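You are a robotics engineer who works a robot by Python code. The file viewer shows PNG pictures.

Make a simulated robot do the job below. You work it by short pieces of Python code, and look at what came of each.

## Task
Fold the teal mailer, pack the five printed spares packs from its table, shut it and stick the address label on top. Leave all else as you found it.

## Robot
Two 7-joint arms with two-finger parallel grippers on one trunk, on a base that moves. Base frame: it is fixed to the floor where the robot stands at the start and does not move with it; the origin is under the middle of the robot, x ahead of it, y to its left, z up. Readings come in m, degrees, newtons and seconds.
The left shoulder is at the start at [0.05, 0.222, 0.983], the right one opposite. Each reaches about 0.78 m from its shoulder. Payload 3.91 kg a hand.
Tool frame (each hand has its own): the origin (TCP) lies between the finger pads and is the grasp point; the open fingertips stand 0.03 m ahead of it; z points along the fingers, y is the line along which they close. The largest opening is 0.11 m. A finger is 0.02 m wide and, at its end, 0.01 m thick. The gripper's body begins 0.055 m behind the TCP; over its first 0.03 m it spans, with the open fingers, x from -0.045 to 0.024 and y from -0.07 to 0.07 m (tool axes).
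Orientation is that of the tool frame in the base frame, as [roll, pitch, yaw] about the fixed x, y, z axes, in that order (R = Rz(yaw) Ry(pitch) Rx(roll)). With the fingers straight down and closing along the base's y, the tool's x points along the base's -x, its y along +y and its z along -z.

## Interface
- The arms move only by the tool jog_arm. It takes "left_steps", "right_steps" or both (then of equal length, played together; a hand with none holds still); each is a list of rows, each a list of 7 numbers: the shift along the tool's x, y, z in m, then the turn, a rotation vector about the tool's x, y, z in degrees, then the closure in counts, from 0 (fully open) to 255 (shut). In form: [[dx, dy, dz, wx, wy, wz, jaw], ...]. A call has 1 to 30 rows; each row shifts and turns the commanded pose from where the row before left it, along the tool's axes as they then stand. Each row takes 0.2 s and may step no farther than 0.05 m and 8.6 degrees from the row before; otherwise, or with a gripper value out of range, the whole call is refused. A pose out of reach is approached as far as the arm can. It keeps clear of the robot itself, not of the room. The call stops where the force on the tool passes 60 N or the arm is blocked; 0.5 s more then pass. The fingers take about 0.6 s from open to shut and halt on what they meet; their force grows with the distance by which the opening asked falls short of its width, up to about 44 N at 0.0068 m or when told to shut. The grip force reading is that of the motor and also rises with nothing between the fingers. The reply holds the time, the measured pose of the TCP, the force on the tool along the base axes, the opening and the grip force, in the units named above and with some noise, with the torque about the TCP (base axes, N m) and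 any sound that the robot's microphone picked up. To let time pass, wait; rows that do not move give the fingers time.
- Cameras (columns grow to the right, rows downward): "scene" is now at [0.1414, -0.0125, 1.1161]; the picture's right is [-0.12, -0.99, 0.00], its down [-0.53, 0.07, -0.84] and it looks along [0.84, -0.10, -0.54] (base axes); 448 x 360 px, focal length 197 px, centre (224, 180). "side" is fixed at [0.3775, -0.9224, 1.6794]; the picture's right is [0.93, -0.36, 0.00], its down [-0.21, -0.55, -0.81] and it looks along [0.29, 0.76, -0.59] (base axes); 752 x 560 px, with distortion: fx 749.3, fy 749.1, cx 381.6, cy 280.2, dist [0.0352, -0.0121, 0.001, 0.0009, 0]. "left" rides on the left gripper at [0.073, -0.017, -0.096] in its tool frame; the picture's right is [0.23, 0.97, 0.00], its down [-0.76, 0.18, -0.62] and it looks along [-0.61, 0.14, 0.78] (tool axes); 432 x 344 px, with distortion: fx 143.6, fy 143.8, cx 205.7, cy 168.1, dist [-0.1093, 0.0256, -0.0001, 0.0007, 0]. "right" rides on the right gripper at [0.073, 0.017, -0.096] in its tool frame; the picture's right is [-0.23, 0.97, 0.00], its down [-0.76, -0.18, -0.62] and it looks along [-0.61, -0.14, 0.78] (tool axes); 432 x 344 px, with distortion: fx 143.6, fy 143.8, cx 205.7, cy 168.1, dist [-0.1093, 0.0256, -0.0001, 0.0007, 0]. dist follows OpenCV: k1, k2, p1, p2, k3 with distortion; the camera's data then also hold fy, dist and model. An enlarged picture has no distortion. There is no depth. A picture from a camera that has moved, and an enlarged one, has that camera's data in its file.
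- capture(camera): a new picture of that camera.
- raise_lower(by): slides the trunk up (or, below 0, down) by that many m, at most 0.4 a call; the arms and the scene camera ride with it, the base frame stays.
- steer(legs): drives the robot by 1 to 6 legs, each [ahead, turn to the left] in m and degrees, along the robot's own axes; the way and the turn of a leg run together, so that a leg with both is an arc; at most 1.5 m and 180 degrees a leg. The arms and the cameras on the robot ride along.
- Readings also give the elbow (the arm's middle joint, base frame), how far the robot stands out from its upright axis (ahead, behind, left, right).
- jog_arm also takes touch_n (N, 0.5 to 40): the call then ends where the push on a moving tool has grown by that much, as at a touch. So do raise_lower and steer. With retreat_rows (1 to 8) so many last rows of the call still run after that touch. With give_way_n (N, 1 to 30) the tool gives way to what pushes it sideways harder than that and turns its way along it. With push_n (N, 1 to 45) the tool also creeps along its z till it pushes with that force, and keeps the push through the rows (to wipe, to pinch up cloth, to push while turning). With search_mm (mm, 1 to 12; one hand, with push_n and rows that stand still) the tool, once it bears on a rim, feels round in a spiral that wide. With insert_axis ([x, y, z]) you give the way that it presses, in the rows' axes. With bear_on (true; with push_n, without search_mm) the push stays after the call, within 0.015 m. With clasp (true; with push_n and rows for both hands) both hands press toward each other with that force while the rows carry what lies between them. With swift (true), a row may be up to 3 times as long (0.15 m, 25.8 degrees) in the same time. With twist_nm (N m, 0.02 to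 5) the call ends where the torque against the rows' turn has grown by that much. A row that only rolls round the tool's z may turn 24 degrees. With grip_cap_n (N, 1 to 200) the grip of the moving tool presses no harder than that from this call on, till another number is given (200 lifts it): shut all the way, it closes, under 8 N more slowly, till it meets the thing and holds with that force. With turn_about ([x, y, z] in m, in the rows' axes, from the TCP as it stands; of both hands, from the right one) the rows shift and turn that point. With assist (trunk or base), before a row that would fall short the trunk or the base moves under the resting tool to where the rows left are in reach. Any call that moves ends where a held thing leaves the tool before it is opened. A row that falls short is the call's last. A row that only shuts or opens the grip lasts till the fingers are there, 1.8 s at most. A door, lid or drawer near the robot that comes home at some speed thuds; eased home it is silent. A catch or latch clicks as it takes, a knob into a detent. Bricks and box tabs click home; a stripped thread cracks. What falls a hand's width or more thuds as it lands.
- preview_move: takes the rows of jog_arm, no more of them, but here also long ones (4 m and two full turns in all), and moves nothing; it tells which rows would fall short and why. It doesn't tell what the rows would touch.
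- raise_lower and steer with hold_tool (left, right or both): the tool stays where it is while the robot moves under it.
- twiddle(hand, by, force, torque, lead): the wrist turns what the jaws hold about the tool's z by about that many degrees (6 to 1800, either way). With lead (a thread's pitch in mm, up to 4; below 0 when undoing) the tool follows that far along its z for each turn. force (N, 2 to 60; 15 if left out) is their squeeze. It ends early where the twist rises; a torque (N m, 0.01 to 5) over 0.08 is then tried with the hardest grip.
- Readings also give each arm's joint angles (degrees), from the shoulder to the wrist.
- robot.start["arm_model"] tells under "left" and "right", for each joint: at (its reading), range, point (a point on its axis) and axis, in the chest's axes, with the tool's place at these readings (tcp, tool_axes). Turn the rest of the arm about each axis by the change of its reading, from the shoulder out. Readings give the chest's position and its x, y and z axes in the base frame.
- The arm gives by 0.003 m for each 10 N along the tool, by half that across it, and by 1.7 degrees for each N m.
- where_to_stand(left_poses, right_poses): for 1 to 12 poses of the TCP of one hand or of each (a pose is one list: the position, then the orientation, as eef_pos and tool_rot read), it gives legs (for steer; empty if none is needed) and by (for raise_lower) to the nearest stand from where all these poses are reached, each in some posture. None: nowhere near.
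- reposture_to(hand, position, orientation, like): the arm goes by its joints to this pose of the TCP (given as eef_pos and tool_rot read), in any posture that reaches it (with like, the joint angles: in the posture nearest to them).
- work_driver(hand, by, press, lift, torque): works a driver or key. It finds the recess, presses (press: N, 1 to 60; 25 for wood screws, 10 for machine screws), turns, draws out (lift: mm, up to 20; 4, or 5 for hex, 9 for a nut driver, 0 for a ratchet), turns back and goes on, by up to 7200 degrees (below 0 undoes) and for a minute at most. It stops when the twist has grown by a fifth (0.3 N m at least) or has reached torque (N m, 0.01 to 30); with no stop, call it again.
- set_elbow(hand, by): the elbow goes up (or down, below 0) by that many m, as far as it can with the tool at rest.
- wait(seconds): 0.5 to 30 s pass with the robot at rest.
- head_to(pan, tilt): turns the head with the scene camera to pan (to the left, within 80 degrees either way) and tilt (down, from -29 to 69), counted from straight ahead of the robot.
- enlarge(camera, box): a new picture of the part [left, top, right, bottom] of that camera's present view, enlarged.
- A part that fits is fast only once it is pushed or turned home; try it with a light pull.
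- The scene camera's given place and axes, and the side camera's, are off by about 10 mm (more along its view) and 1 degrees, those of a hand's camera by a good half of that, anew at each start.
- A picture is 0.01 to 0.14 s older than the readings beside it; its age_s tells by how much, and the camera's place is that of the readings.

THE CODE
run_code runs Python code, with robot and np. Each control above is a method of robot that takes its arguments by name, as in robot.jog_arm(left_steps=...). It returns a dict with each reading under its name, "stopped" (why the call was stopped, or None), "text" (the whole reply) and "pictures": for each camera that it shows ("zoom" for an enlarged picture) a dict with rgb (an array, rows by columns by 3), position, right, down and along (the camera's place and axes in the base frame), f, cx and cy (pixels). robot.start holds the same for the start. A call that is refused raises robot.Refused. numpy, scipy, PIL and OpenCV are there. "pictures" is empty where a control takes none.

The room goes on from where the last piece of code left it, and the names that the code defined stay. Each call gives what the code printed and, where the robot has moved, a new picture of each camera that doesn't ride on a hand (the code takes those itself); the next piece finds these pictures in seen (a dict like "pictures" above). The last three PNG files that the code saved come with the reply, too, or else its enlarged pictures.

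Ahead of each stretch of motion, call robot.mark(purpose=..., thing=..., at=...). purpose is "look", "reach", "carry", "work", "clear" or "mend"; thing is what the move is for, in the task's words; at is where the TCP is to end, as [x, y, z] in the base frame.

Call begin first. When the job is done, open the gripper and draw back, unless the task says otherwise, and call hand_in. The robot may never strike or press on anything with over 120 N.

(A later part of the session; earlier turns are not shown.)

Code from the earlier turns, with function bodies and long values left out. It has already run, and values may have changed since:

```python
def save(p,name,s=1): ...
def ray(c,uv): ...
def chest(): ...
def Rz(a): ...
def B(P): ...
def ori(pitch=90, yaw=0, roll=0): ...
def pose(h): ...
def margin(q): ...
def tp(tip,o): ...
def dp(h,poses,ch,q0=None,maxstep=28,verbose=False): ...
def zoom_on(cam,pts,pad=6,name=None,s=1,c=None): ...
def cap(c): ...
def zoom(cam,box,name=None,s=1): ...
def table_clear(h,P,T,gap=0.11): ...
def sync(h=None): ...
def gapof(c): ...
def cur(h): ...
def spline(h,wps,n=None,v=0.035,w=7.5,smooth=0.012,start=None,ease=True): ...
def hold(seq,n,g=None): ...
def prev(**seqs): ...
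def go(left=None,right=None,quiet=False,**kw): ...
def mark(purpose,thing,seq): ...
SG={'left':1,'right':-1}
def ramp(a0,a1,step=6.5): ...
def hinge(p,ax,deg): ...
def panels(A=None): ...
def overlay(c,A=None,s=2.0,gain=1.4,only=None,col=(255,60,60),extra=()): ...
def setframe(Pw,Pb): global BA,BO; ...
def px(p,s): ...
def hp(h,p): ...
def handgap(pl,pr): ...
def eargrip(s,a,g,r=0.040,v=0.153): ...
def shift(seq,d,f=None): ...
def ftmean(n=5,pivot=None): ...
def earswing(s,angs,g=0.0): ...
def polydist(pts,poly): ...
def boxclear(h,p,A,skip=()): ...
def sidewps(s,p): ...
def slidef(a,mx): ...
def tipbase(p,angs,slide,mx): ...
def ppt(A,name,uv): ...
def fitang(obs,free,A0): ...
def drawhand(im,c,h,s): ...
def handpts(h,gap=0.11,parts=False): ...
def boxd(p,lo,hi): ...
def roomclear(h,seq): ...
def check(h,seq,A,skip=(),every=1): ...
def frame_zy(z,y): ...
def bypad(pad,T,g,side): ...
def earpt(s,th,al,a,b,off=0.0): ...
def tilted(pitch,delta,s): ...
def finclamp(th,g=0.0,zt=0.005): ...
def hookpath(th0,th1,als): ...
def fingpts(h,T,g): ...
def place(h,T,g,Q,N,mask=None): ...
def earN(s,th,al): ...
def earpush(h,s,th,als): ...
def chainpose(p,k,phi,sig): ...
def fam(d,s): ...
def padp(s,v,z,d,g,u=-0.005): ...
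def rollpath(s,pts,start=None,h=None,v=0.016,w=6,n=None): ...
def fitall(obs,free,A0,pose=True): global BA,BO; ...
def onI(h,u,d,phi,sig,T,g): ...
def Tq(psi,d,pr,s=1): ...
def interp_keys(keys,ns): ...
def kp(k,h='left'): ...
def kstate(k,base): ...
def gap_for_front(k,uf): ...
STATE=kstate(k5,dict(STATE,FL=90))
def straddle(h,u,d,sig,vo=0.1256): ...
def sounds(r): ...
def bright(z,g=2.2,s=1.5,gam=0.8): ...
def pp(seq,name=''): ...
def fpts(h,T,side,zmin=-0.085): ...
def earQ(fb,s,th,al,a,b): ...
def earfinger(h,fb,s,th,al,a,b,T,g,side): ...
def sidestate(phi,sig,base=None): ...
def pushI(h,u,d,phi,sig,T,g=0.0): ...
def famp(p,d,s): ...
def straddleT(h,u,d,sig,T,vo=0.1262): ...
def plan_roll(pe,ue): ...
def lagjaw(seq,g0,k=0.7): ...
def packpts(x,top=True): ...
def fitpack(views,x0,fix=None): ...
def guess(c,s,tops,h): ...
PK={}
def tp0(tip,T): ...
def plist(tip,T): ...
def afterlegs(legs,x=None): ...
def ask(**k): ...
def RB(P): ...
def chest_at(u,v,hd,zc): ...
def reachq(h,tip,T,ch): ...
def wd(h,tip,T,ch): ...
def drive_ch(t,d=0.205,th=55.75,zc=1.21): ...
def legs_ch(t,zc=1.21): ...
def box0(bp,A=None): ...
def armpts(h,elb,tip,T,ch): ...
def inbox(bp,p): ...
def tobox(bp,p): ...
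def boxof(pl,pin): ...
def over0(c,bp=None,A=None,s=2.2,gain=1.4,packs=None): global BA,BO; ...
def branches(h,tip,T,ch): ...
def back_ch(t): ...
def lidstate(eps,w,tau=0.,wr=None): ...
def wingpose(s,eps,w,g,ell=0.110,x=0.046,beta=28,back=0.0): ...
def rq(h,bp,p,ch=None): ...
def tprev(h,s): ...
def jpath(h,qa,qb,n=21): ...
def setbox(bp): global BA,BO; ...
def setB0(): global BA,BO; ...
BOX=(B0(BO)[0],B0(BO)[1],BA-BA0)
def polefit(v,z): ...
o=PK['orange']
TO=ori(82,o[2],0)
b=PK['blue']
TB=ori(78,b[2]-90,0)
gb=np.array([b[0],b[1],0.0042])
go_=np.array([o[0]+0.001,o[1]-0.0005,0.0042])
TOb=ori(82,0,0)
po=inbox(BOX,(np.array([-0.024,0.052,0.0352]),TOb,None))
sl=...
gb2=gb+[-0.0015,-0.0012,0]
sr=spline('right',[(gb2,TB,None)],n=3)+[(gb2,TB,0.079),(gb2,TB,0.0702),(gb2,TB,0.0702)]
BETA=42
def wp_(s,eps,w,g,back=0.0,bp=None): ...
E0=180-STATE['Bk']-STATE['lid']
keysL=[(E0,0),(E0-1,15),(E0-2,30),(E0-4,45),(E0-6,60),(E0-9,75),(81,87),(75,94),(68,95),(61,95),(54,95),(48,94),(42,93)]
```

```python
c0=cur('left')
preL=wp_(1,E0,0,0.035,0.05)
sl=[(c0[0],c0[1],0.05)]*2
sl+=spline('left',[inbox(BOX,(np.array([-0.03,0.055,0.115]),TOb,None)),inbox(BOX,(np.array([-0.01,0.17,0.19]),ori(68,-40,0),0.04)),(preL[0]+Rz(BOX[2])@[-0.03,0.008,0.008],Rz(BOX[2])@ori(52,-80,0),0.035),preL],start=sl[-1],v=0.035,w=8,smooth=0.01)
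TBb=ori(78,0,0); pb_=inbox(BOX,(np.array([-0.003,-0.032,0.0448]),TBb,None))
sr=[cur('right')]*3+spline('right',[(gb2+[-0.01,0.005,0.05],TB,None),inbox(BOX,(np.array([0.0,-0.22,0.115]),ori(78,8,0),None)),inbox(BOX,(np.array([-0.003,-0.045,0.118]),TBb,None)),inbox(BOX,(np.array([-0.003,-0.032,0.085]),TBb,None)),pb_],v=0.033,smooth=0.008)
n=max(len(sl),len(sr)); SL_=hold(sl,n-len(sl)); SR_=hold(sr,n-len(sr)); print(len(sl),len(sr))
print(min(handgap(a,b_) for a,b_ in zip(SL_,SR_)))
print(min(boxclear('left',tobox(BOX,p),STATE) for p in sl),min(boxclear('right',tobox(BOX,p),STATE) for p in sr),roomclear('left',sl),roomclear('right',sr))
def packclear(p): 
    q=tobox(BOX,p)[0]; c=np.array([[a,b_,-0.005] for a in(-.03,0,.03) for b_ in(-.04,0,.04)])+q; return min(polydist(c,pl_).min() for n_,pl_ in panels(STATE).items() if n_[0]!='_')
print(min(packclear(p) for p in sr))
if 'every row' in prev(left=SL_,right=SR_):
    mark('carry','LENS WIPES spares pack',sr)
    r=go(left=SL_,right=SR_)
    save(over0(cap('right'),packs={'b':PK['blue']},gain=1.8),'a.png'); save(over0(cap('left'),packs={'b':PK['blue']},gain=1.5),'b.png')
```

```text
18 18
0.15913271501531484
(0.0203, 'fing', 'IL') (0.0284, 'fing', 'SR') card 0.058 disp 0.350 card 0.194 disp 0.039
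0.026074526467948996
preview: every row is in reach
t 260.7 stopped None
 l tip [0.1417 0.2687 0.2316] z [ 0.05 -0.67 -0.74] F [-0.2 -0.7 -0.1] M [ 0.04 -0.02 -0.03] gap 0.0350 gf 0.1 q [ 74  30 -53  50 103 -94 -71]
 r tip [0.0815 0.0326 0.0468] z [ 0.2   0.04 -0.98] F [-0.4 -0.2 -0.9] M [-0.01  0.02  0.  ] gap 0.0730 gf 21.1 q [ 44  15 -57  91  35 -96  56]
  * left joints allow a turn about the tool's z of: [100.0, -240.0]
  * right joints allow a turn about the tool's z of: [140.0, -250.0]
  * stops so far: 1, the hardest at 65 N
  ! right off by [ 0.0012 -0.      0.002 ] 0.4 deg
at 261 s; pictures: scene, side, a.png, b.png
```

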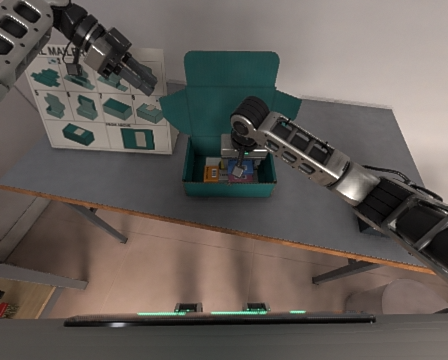

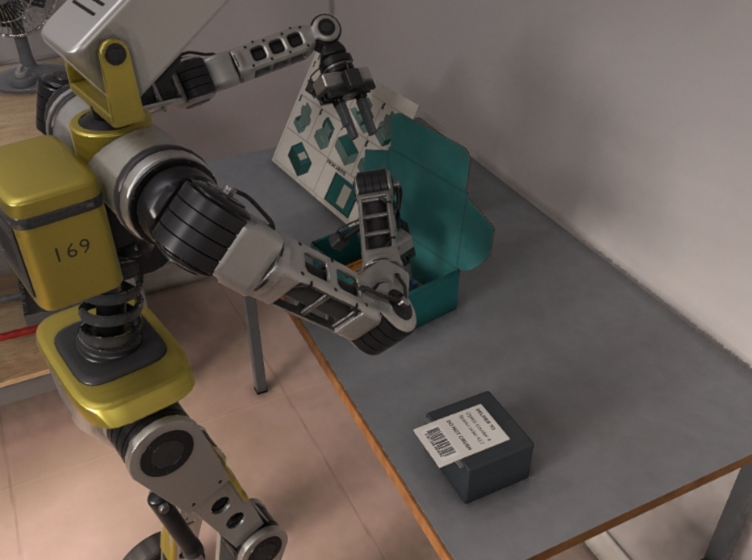

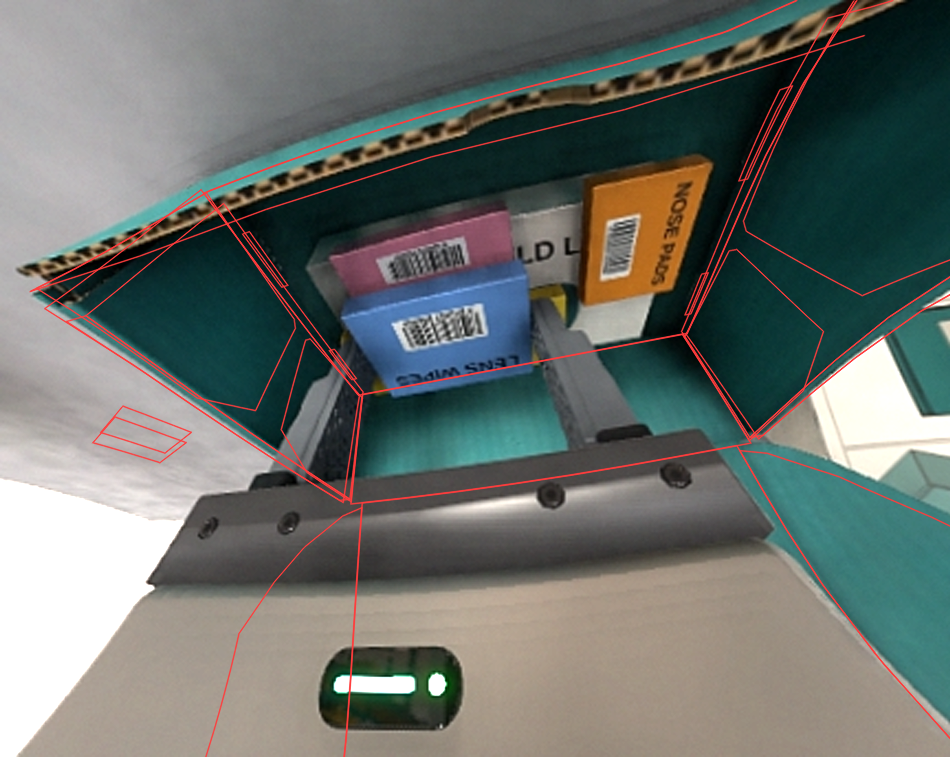

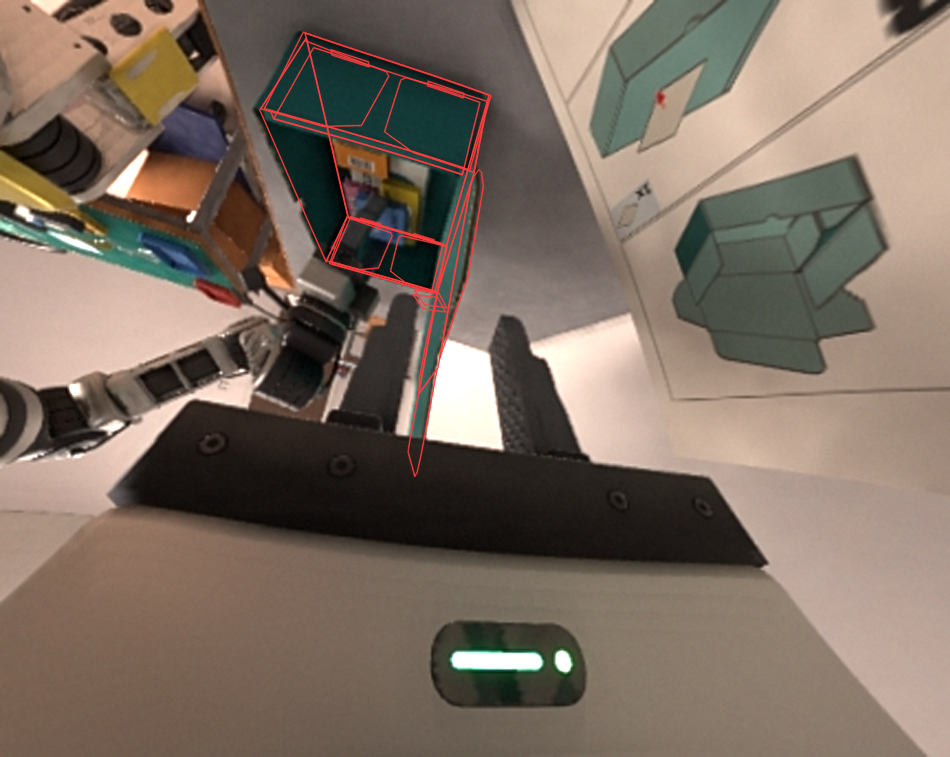

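```python
c0=cur('right'); dn_=c0[0]+[0,0,-0.002]
preR=wp_(-1,E0,0,0.035,0.05)
sr=[(dn_,c0[1],c0[2]),(dn_,c0[1],c0[2]),(dn_,c0[1],0.083),(dn_,c0[1],0.083)]
sr+=spline('right',[inbox(BOX,(np.array([-0.012,-0.038,0.12]),TBb,None)),inbox(BOX,(np.array([-0.005,-0.17,0.19]),ori(68,40,0),0.05)),(preR[0]+Rz(BOX[2])@[-0.03,-0.008,0.008],Rz(BOX[2])@ori(52,80,0),0.035),preR],start=sr[-1],v=0.035,w=8,smooth=0.01)
print(min(boxclear('right',tobox(BOX,p),STATE) for p in sr),roomclear('right',sr))
if 'every row' in prev(right=sr):
    mark('reach','right wing of the teal mailer lid',[wp_(-1,E0,0,0)])
    r=go(right=sr)
    sync('right'); sync('left')
    z3=zoom('scene',[140,40,320,205],None,1); save(over0(z3,s=2.6,gain=1.6,packs={'b':PK['blue']}),'a.png')
    zr=zoom_on('right',[inbox(BOX,(np.array(p),np.eye(3),0))[0] for p in [[-.09,-.13,0],[.1,-.13,0],[-.09,.13,.09],[.1,-.19,.2]]]); save(over0(zr,packs={'b':PK['blue']},gain=1.8),'b.png')
    zl=zoom_on('left',[inbox(BOX,(np.array(p),np.eye(3),0))[0] for p in [[-.09,.13,0],[.1,.13,0],[-.09,-.13,.09],[.1,.19,.2]]]); save(over0(zl,packs={'b':PK['blue']},gain=1.8),'c.png')
```

```text
(0.024, 'fing', 'IR') card 0.188 disp 0.202
preview: every row is in reach
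t 265.4 stopped None
 l tip [0.1418 0.2693 0.2315] z [ 0.05 -0.67 -0.74] F [ 0.4  0.2 -0.2] M [0.02 0.01 0.02] gap 0.0350 gf 0.1 q [ 73  30 -53  51 103 -94 -71]
 r tip [ 0.2035 -0.1116  0.2318] z [-0.16  0.66 -0.74] F [-0.6 -0.2 -1. ] M [0.01 0.04 0.  ] gap 0.0350 gf 0.0 q [  68   31  -37   49   91 -102  -73]
  * right joints allow a turn about the tool's z of: [240.0, -90.0]
  * stops so far: 1, the hardest at 65 N
  ! right off by [ 0.0017 -0.0018  0.0006] 0.3 deg
at 265 s; pictures: scene, side, a.png, b.png, c.png
```

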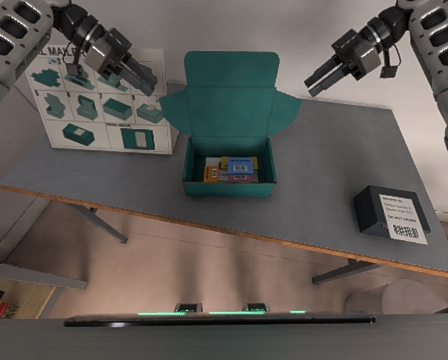

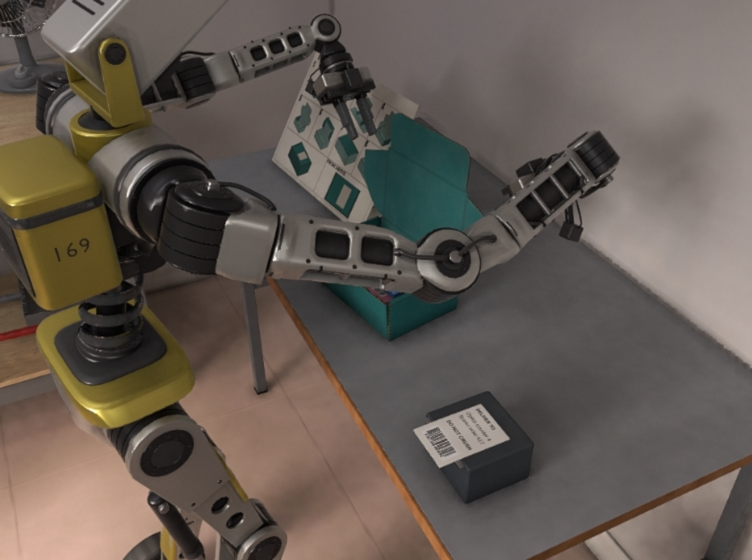

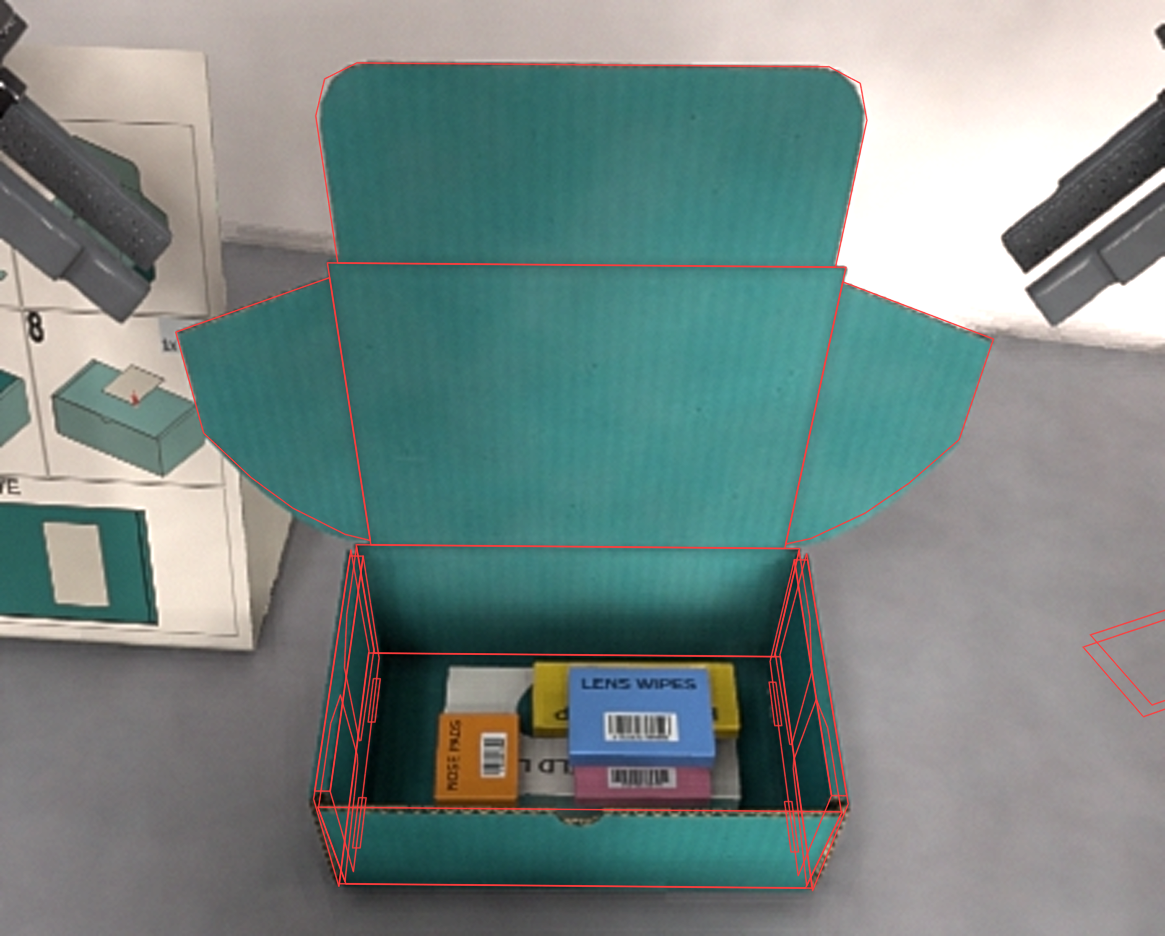

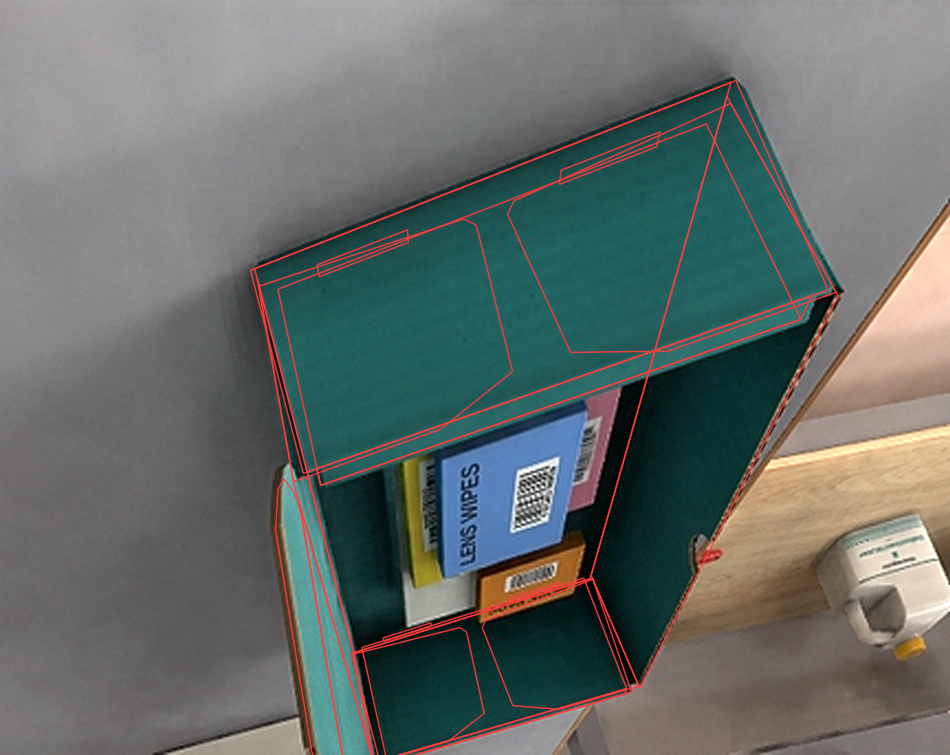

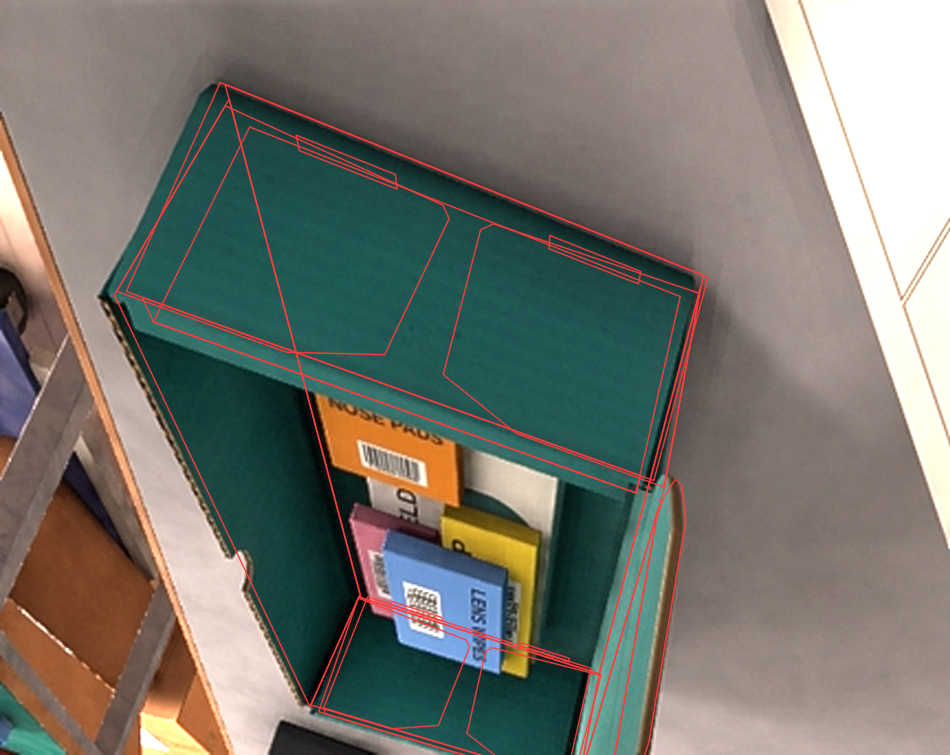

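```python
zw=zoom('scene',[256,112,300,150],None,1); save(over0(zw,s=2.2,gain=1.7,packs={'b':PK['blue']}),'a.png')
zl2=zoom_on('left',[inbox(BOX,(np.array(p),np.eye(3),0))[0] for p in [[.06,.10,.08],[.1,.14,.08],[.06,.13,.1],[.1,.10,.1]]]); save(bright(zl2,2,2),'b.png')
```

```text
at 265 s; pictures: a.png, b.png
```

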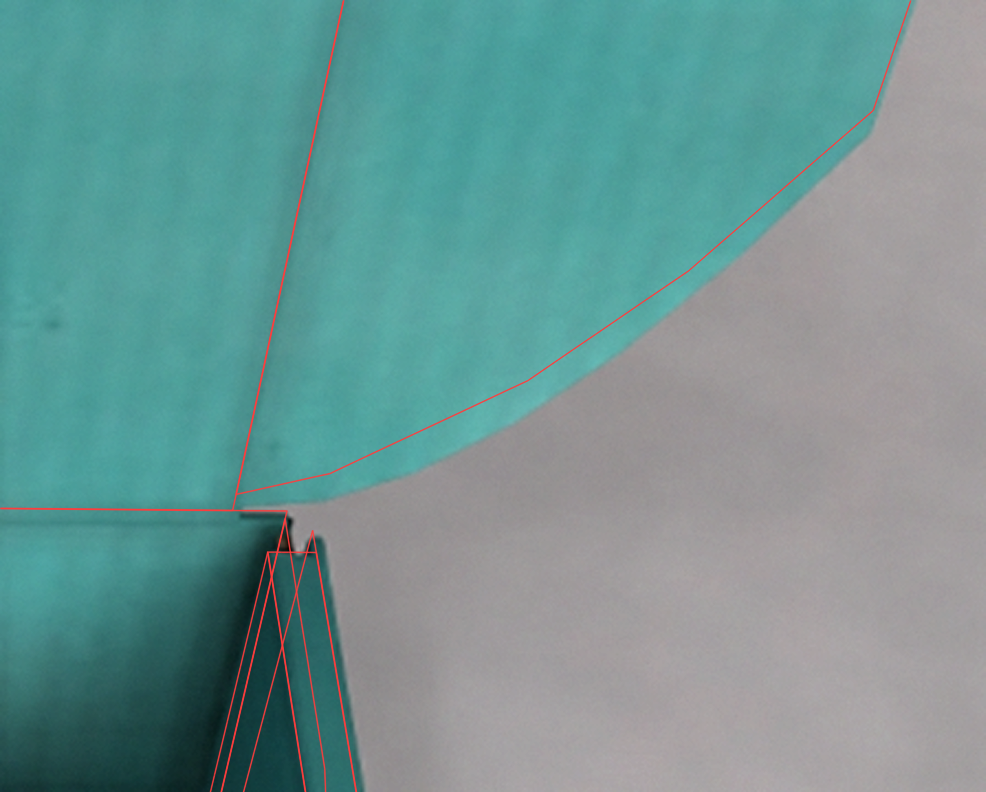

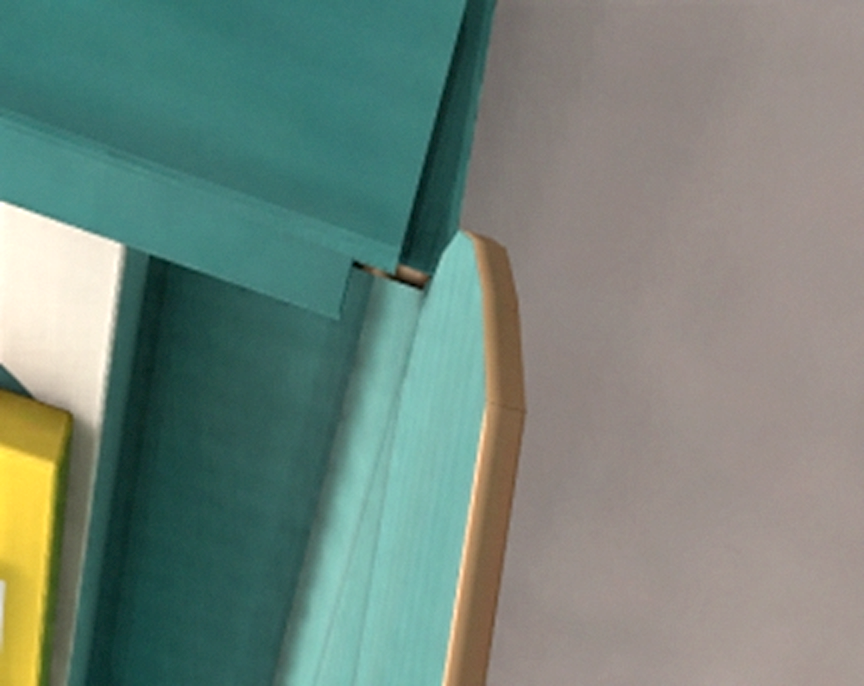

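```python
setbox(BOX); M=panels(STATE)['_lid']
def onlid(c,p,s,off=0.003):
    o=B(c['position']); d=B(c['position']+ray(c,px(p,s)))-o
    Mi=np.linalg.inv(M); o=Mi[:3,:3]@o+Mi[:3,3]; d=Mi[:3,:3]@d; q=o+d*(off-o[2])/d[2]; return np.array([q[0]-0.162,abs(q[1])-0.112]).round(4)
for p in [(100,522),(240,517),(240,507),(322,501),(415,472),(515,423),(620,353),(720,275),(870,133)]: print(p,onlid(zw,p,2.2))
```

```text
(100, 522) [-0.0012 -0.0194]
(240, 517) [-0.     0.001]
(240, 507) [0.0018 0.0007]
(322, 501) [0.0031 0.0124]
(415, 472) [0.0086 0.0249]
(515, 423) [0.0176 0.0374]
(620, 353) [0.03   0.0495]
(720, 275) [0.0434 0.06  ]
(870, 133) [0.0665 0.074 ]
at 265 s; pictures: none, as the robot has not moved
```

```python
def wq(s,eps,w,g,back=0.0): return wingpose(s,eps,w,g,beta=BETA,back=back)
GW=gapof(254); print(GW)
ap={h:spline(h,[wq(SG[h],E0,0,0.022)],n=4) for h in SG}
for h in SG: ap[h]+=[wq(SG[h],E0,0,0.008),wq(SG[h],E0,0,GW),wq(SG[h],E0,0,GW)]
ws=np.r_[3,np.linspace(9.5,91.5,12),95]
fo={h:[wq(SG[h],E0-2*w_/95,w_,GW) for w_ in ws] for h in SG}
es=np.r_[E0-5,np.linspace(E0-11.5,45,7),42]
lo={h:[wq(SG[h],e_,np.interp(e_,[42,60],[93,95]),GW) for e_ in es] for h in SG}
t=prev(left=ap['left']+fo['left']+lo['left'],right=ap['right']+fo['right']+lo['right'])
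if 'every row' in t:
    mark('reach','wings of the teal mailer lid',ap['right'])
    r=go(**ap)
    save(overlay(cap('right'),STATE,2.0,1.5),'a.png'); save(overlay(cap('left'),STATE,2.0,1.5),'b.png')
```

```text
0.0004313725490196063
preview: every row is in reach
t 267.8 stopped None
 l tip [0.0915 0.156  0.1932] z [-0.06 -0.67 -0.74] F [ 0.4  0.1 -0.4] M [-0.03  0.15 -0.03] gap 0.0020 gf 44.0 q [ 69  28 -54  53 101 -88 -70]
 r tip [ 0.0908 -0.1573  0.1948] z [-0.06  0.66 -0.75] F [-0.7 -0.5  0.4] M [-0.07 -0.03  0.06] gap 0.0017 gf 44.2 q [ 63  29 -38  54  90 -97 -71]
  * left_mean force: [-0.28, -0.14, 0.32]
  * right_mean force: [-0.55, -0.29, 0.13]
  * left joints allow a turn about the tool's z of: [100.0, -240.0]
  * right joints allow a turn about the tool's z of: [240.0, -100.0]
  * stops so far: 1, the hardest at 65 N
  ! left off by [-0.0006 -0.002  -0.0008] 0.4 deg
  ! right off by [-0.0014  0.0008  0.0009] 0.4 deg
at 268 s; pictures: scene, side, a.png, b.png
```

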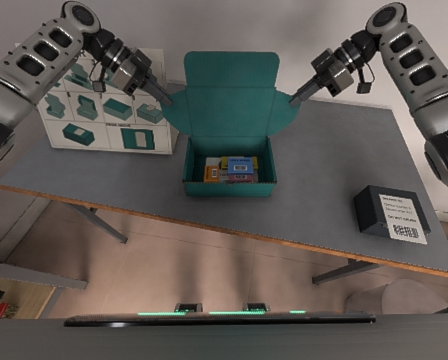

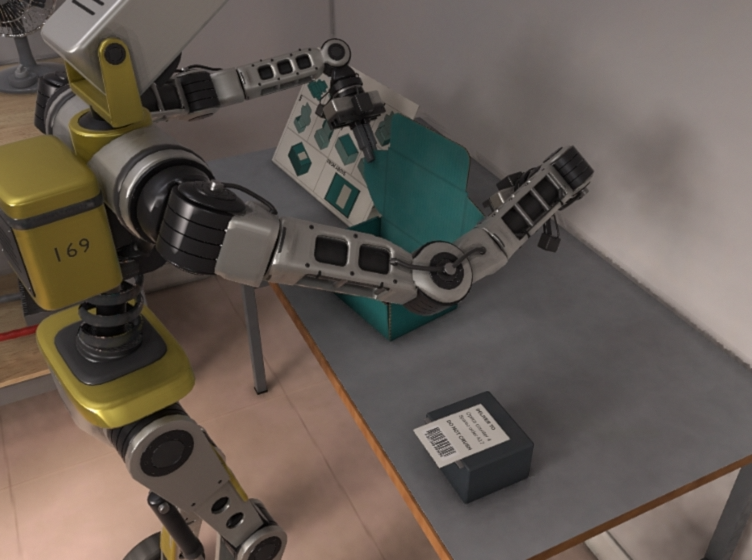

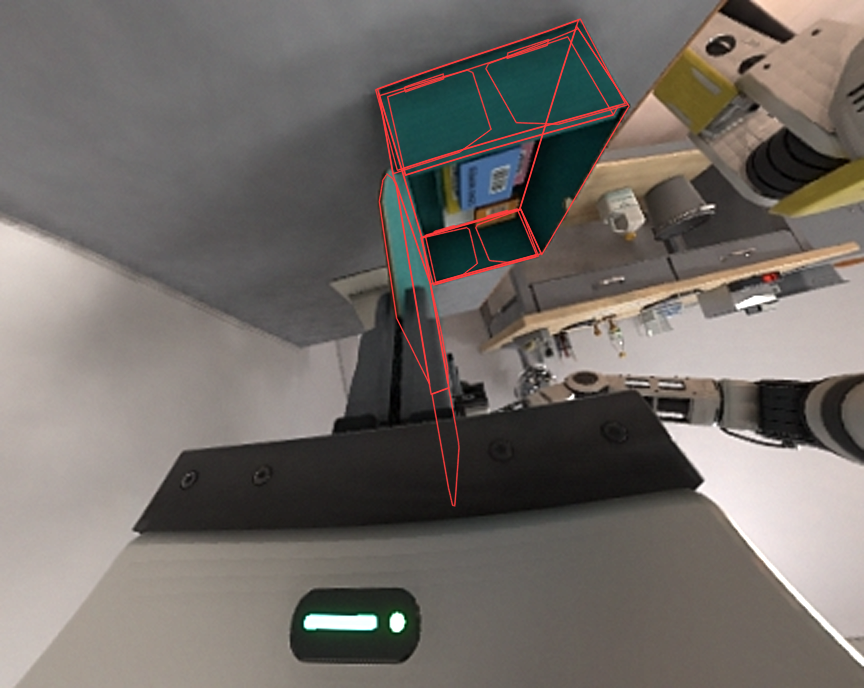

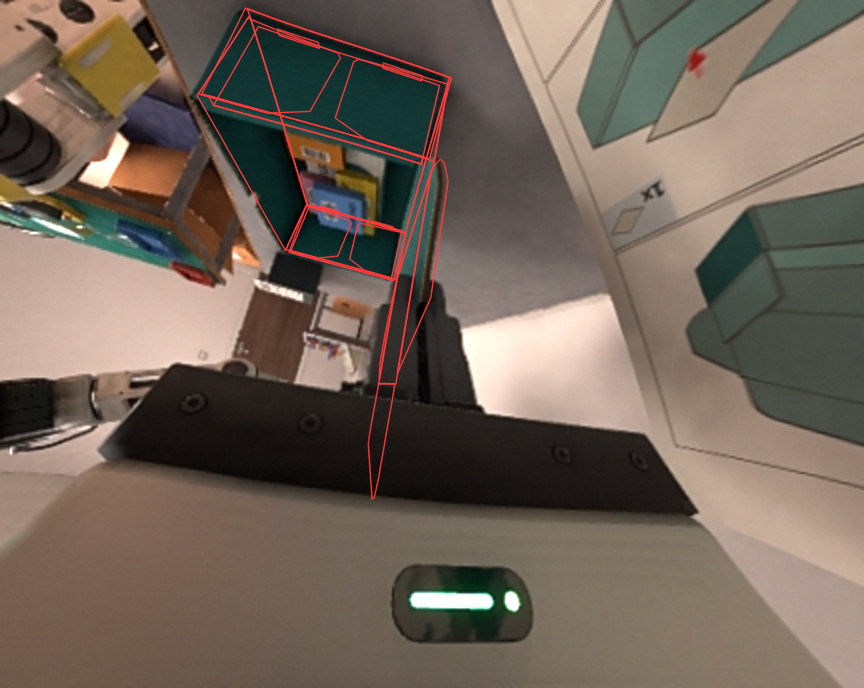

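```python
mark('work','wings of the teal mailer lid',fo['right'])
r=go(left=fo['left'],right=fo['right'])
S_=lidstate(E0-2,95)
z3=zoom('scene',[140,40,320,205],None,1); save(overlay(z3,S_,2.6,1.6),'a.png')
save(overlay(cap('right'),S_,2.0,1.8),'b.png'); save(overlay(cap('left'),S_,2.0,1.8),'c.png')
```

```text
t 270.9 stopped None
 l tip [0.0412 0.1076 0.1967] z [ 0.65  0.06 -0.76] F [-0.5  2.6 -0.5] M [-0.04  0.02  0.09] gap 0.0020 gf 44.0 q [ 60  26 -66 111  28 -97  71]
 r tip [ 0.0425 -0.108   0.1971] z [ 0.64 -0.06 -0.76] F [ 1.2 -3.2 -0.2] M [ 0.01 -0.07 -0.1 ] gap 0.0017 gf 44.4 q [  46   26  -48  115   20 -102   57]
  * left joints allow a turn about the tool's z of: [290.0, -150.0]
  * right joints allow a turn about the tool's z of: [150.0, -290.0]
  * stops so far: 1, the hardest at 65 N
  ! left off by [-0.0016 -0.0005  0.0005] 0.7 deg
at 271 s; pictures: scene, side, a.png, b.png, c.png
```

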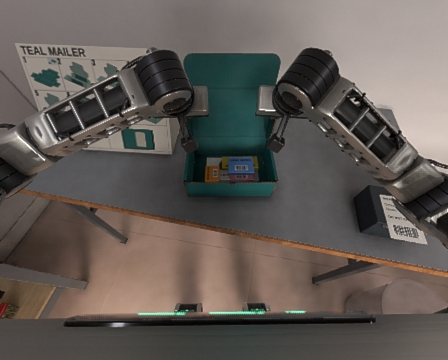

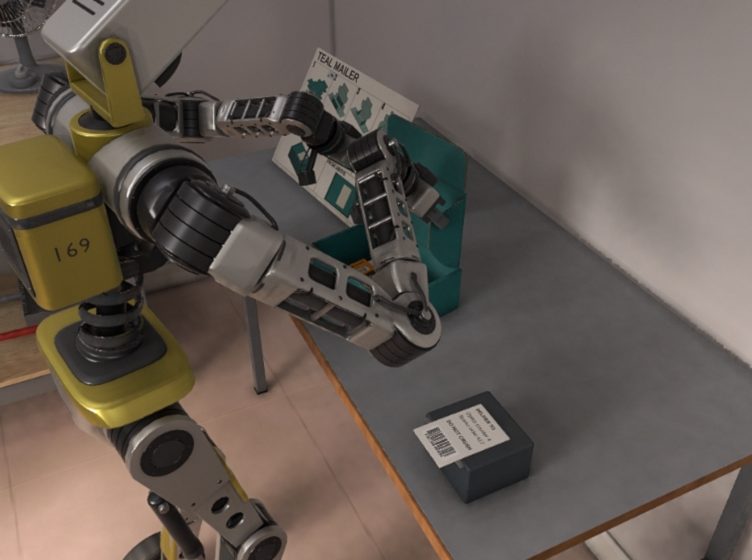

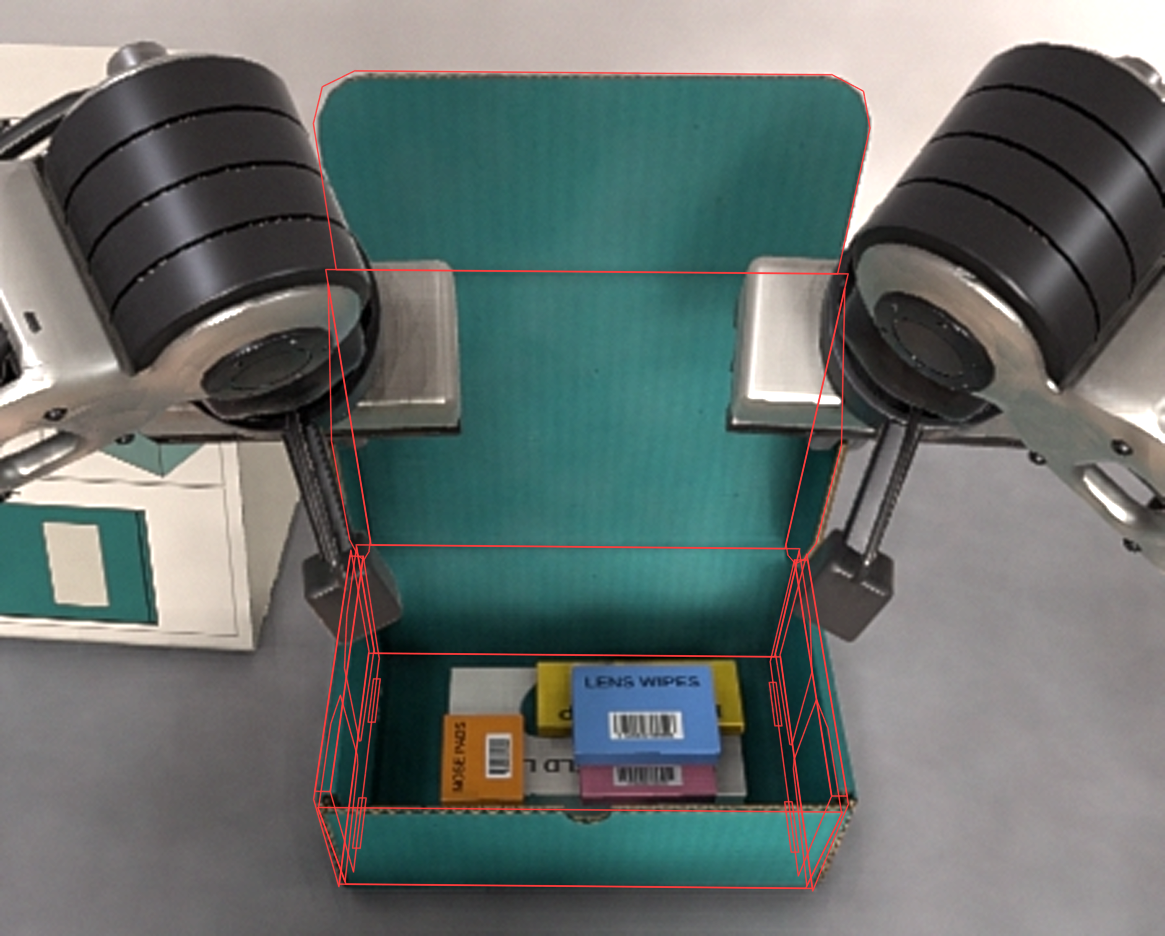

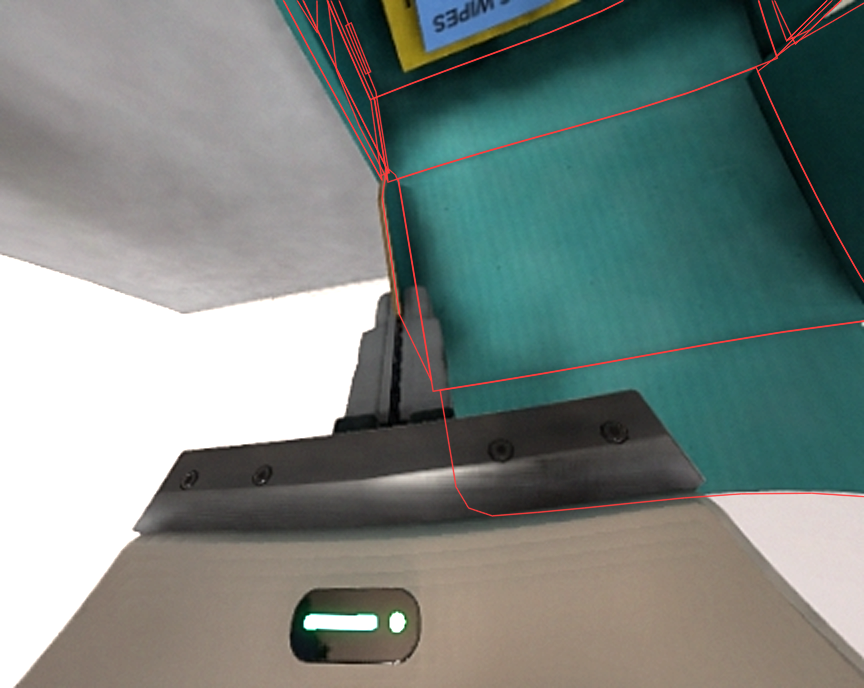

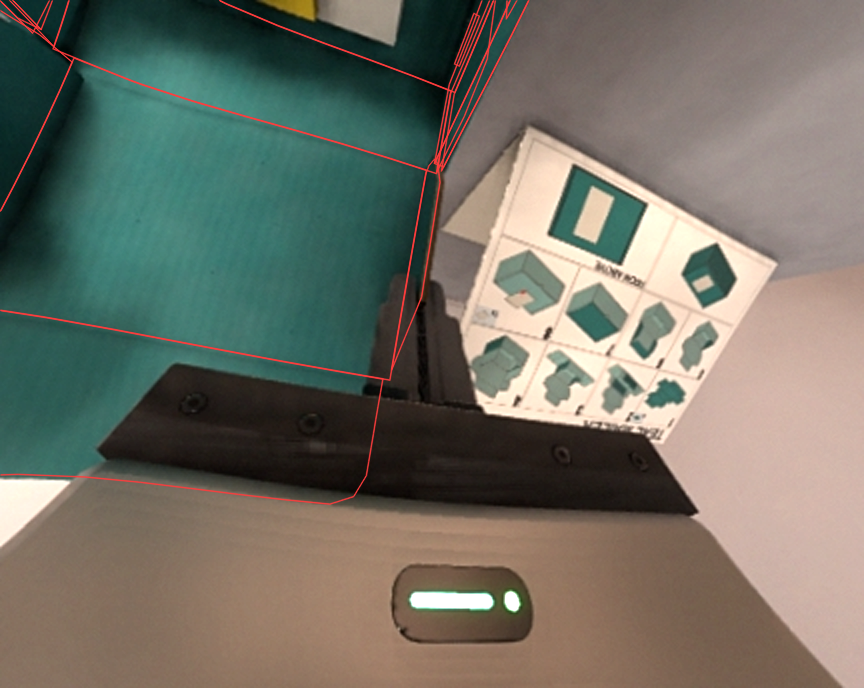

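```python
mark('work','lid of the teal mailer',lo['right'])
r=go(left=lo['left'][:3],right=lo['right'][:3],touch_n=14)
if not r['stopped']:
    r=go(left=lo['left'][3:],right=lo['right'][3:])
S_=lidstate(42,93)
z3=zoom('scene',[140,90,320,235],None,1); save(overlay(z3,S_,2.6,1.6),'a.png')
save(overlay(cap('right'),S_,2.0,1.8),'b.png'); save(overlay(cap('left'),S_,2.0,1.8),'c.png')
```

```text
t 273.0 stopped None
 l tip [0.0145 0.1098 0.1799] z [ 0.83  0.06 -0.56] F [0.2 3.2 2. ] M [ 0.02 -0.2   0.1 ] gap 0.0020 gf 43.4 q [ 54  31 -76 122   4 -94  81]
 r tip [ 0.0129 -0.1066  0.181 ] z [ 0.82 -0.06 -0.56] F [-0.8 -3.4  0.9] M [ 0.02  0.13 -0.13] gap 0.0017 gf 43.9 q [ 36  33 -57 126  -2 -93  67]
  * left joints allow a turn about the tool's z of: [320.0, -140.0]
  * right joints allow a turn about the tool's z of: [130.0, -310.0]
  * stops so far: 1, the hardest at 65 N
  ! left off by [ 0.0006  0.0019 -0.0007] 0.5 deg
  ! right off by [-0.0009  0.0016  0.0006] 0.5 deg
t 274.6 stopped None
 l tip [-0.027   0.1097  0.1251] z [1.   0.03 0.01] F [2.1 1.9 7.1] M [-0.   -0.05  0.07] gap 0.0020 gf 43.6 q [ 39  31 -98 110 -55 -90 106]
 r tip [-0.0273 -0.1086  0.1235] z [ 1.   -0.03  0.01] F [-1.7 -1.2 -2.3] M [ 0.06 -0.37  0.09] gap 0.0017 gf 44.1 q [ 19  38 -75 113 -65 -76 101]
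  * left joints allow a turn about the tool's z of: [310.0, -70.0]
  * right joints allow a turn about the tool's z of: [80.0, -310.0]
  * stops so far: 1, the hardest at 65 N
at 275 s; pictures: scene, side, a.png, b.png, c.png
```

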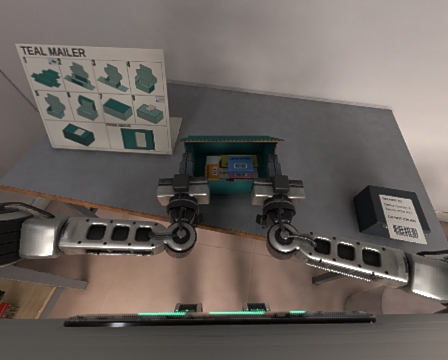

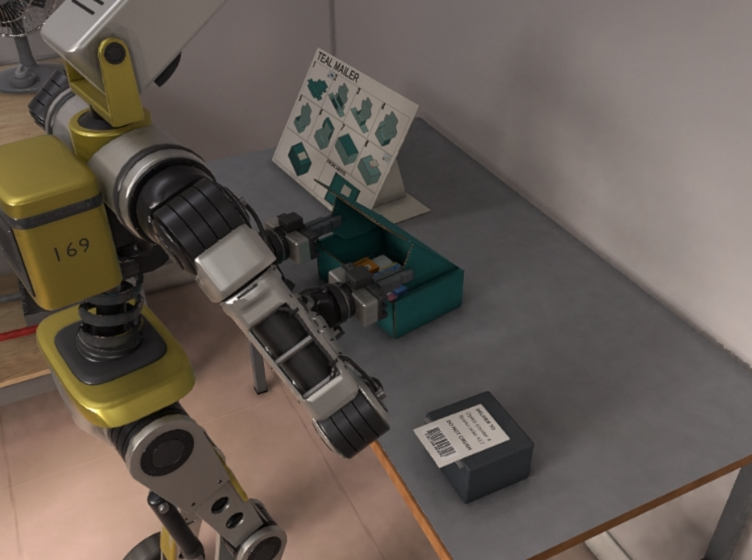

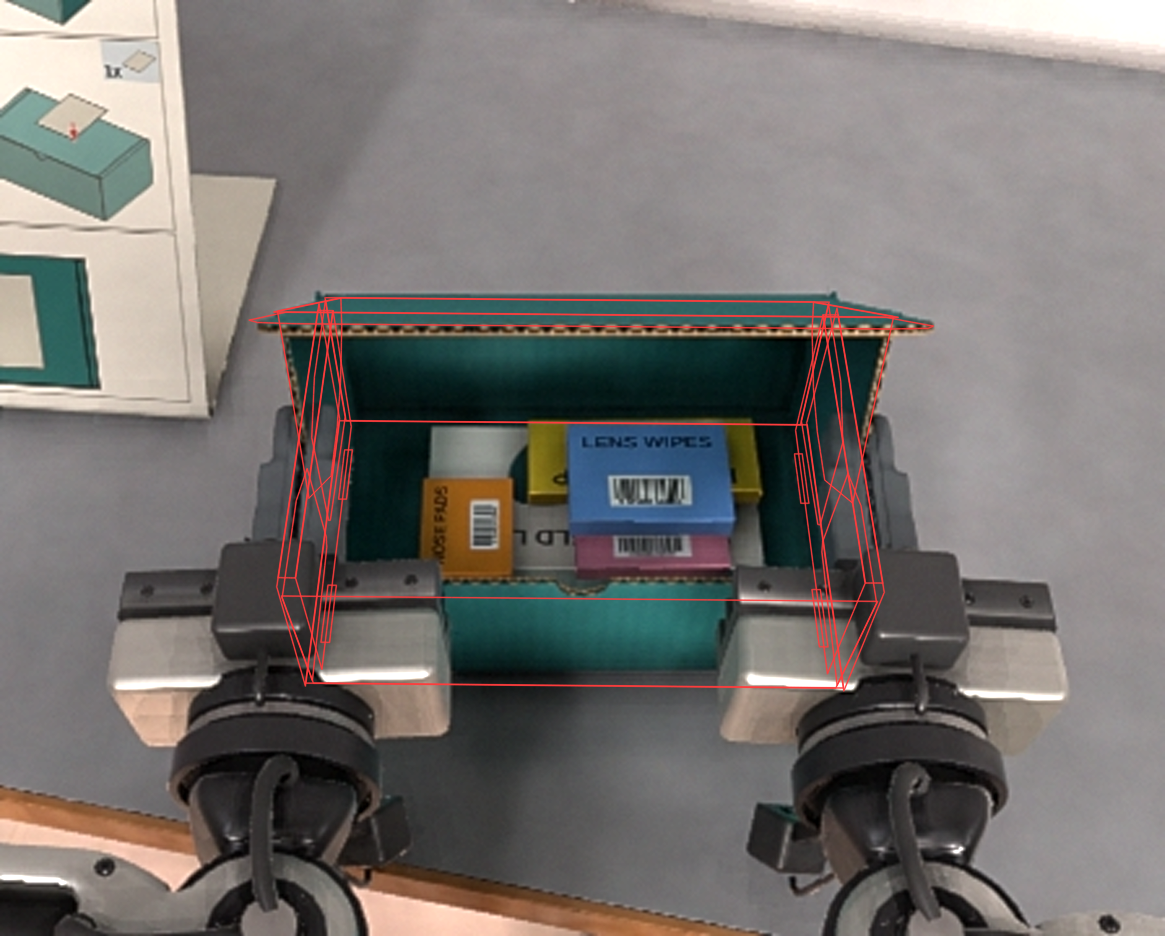

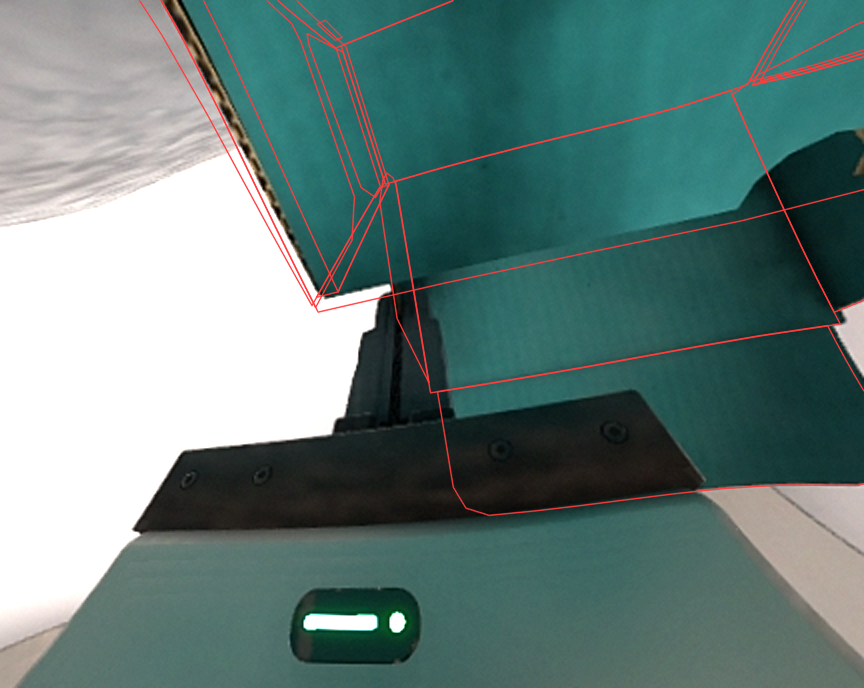

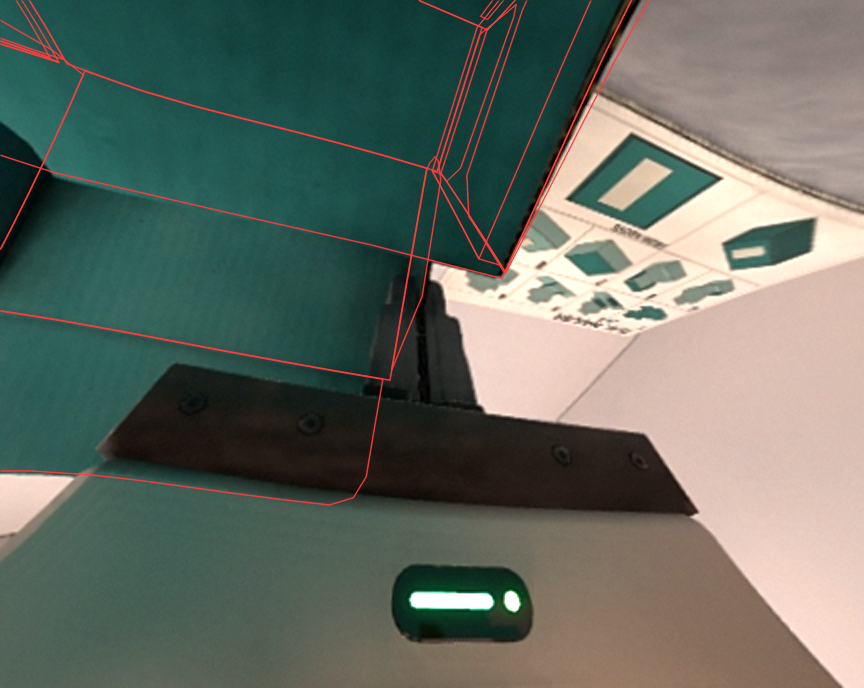

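```python
def tuckpush(h,eps,tau,d,v,T,off=0.0):
    A=lidstate(eps,91,tau); M=panels(A)['_tuck']
    Q=M[:3,:3]@np.array([0.3165+d,v,0.0])+M[:3,3]; N=M[:3,:3]@np.array([0,0,-1.])
    f=np.r_[fpts(h,T,1,-0.025),fpts(h,T,-1,-0.025)]; return (Q-N*((f@N).min()-off),T,0.0)
c0=cur('left')
TK=[(0,ori(52,-50,0),.006),(18,ori(52,-48,0),0),(38,ori(50,-45,0),0),(58,ori(46,-40,0),0),(76,ori(42,-35,0),0)]
wk=[tuckpush('left',42,t_,0.046,-0.01,T,off) for t_,T,off in TK]
a=[(c0[0]+[0,0.003,0],c0[1],0.02)]*2
b_=spline('left',[(np.array([-0.068,0.118,0.127]),ori(3,-4,0),0.02),(np.array([-0.085,0.152,0.165]),ori(15,-25,0),0.005),(np.array([-0.075,0.14,0.25]),ori(38,-50,0),0.0),(np.array([-0.06,0.04,0.25]),ori(50,-52,0),0.0),wk[0]],start=a[-1],v=0.03,w=7.5,smooth=0.008)
c_=spline('left',wk[1:],start=b_[-1],v=0.012,smooth=0.003)
print([boxclear('left',p,lidstate(42,90))[0] for p in b_])
for (t_,T,off),p in zip(TK,wk): print(t_,p[0].round(3),boxclear('left',p,lidstate(42,90,t_),skip=(('fing','tuck'),)),round(handgap(p,cur('right')),3),rq('left',BOX,p))
print([wd('left',*inbox(BOX,p)[:2],chest()) for p in b_])
prev(left=a+b_+c_); print(len(b_),len(c_))
blk=(np.array([0.115,-0.03,0.066]),ori(75,90,0),0.03); print(rq('right',BOX,blk),boxclear('right',blk,lidstate(42,90,76)))
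```

```text
[0.0058, 0.0129, 0.0255, 0.0387, 0.0531, 0.047, 0.0351, 0.0261, 0.0263, 0.0293, 0.0097, 0.0071, 0.01, 0.0106, 0.0075, 0.006]
0 [-0.051 -0.01   0.234] (0.0422, 'fing', 'lid') 0.094 (0.328, (24.0, [54, 21, -54, 120, 49, -89, 25], [-0.17, 0.36, 0.26]))
18 [-0.067 -0.01   0.218] (0.0405, 'fing', 'lid') 0.073 (0.313, (21.0, [46, 18, -51, 123, 42, -94, 25], [-0.18, 0.35, 0.22]))
38 [-0.076 -0.01   0.2  ] (0.0361, 'fing', 'lid') 0.055 (0.3, (18.0, [34, 13, -46, 126, 30, -97, 19], [-0.22, 0.31, 0.18]))
58 [-0.077 -0.01   0.183] (0.0332, 'fing', 'lid') 0.042 (0.291, (16.0, [12, -6, -33, 128, 7, -98, -3], [-0.3, 0.21, 0.13]))
76 [-0.073 -0.01   0.168] (0.0319, 'fing', 'lid') 0.037 (0.291, (16.0, [6, -6, -34, 128, 0, -88, -2], [-0.33, 0.2, 0.12]))
[0.354, 0.325, 0.295, 0.269, 0.25, 0.235, 0.225, 0.225, 0.234, 0.249, 0.257, 0.27, 0.286, 0.304, 0.32, 0.328]
preview: every row is in reach
16 8
(0.57, (29.0, [76, 6, -89, 36, 96, -71, -63], [-0.02, -0.17, 0.34])) (0.0007, 'fing', 'lid')
at 275 s; pictures: scene, side
```

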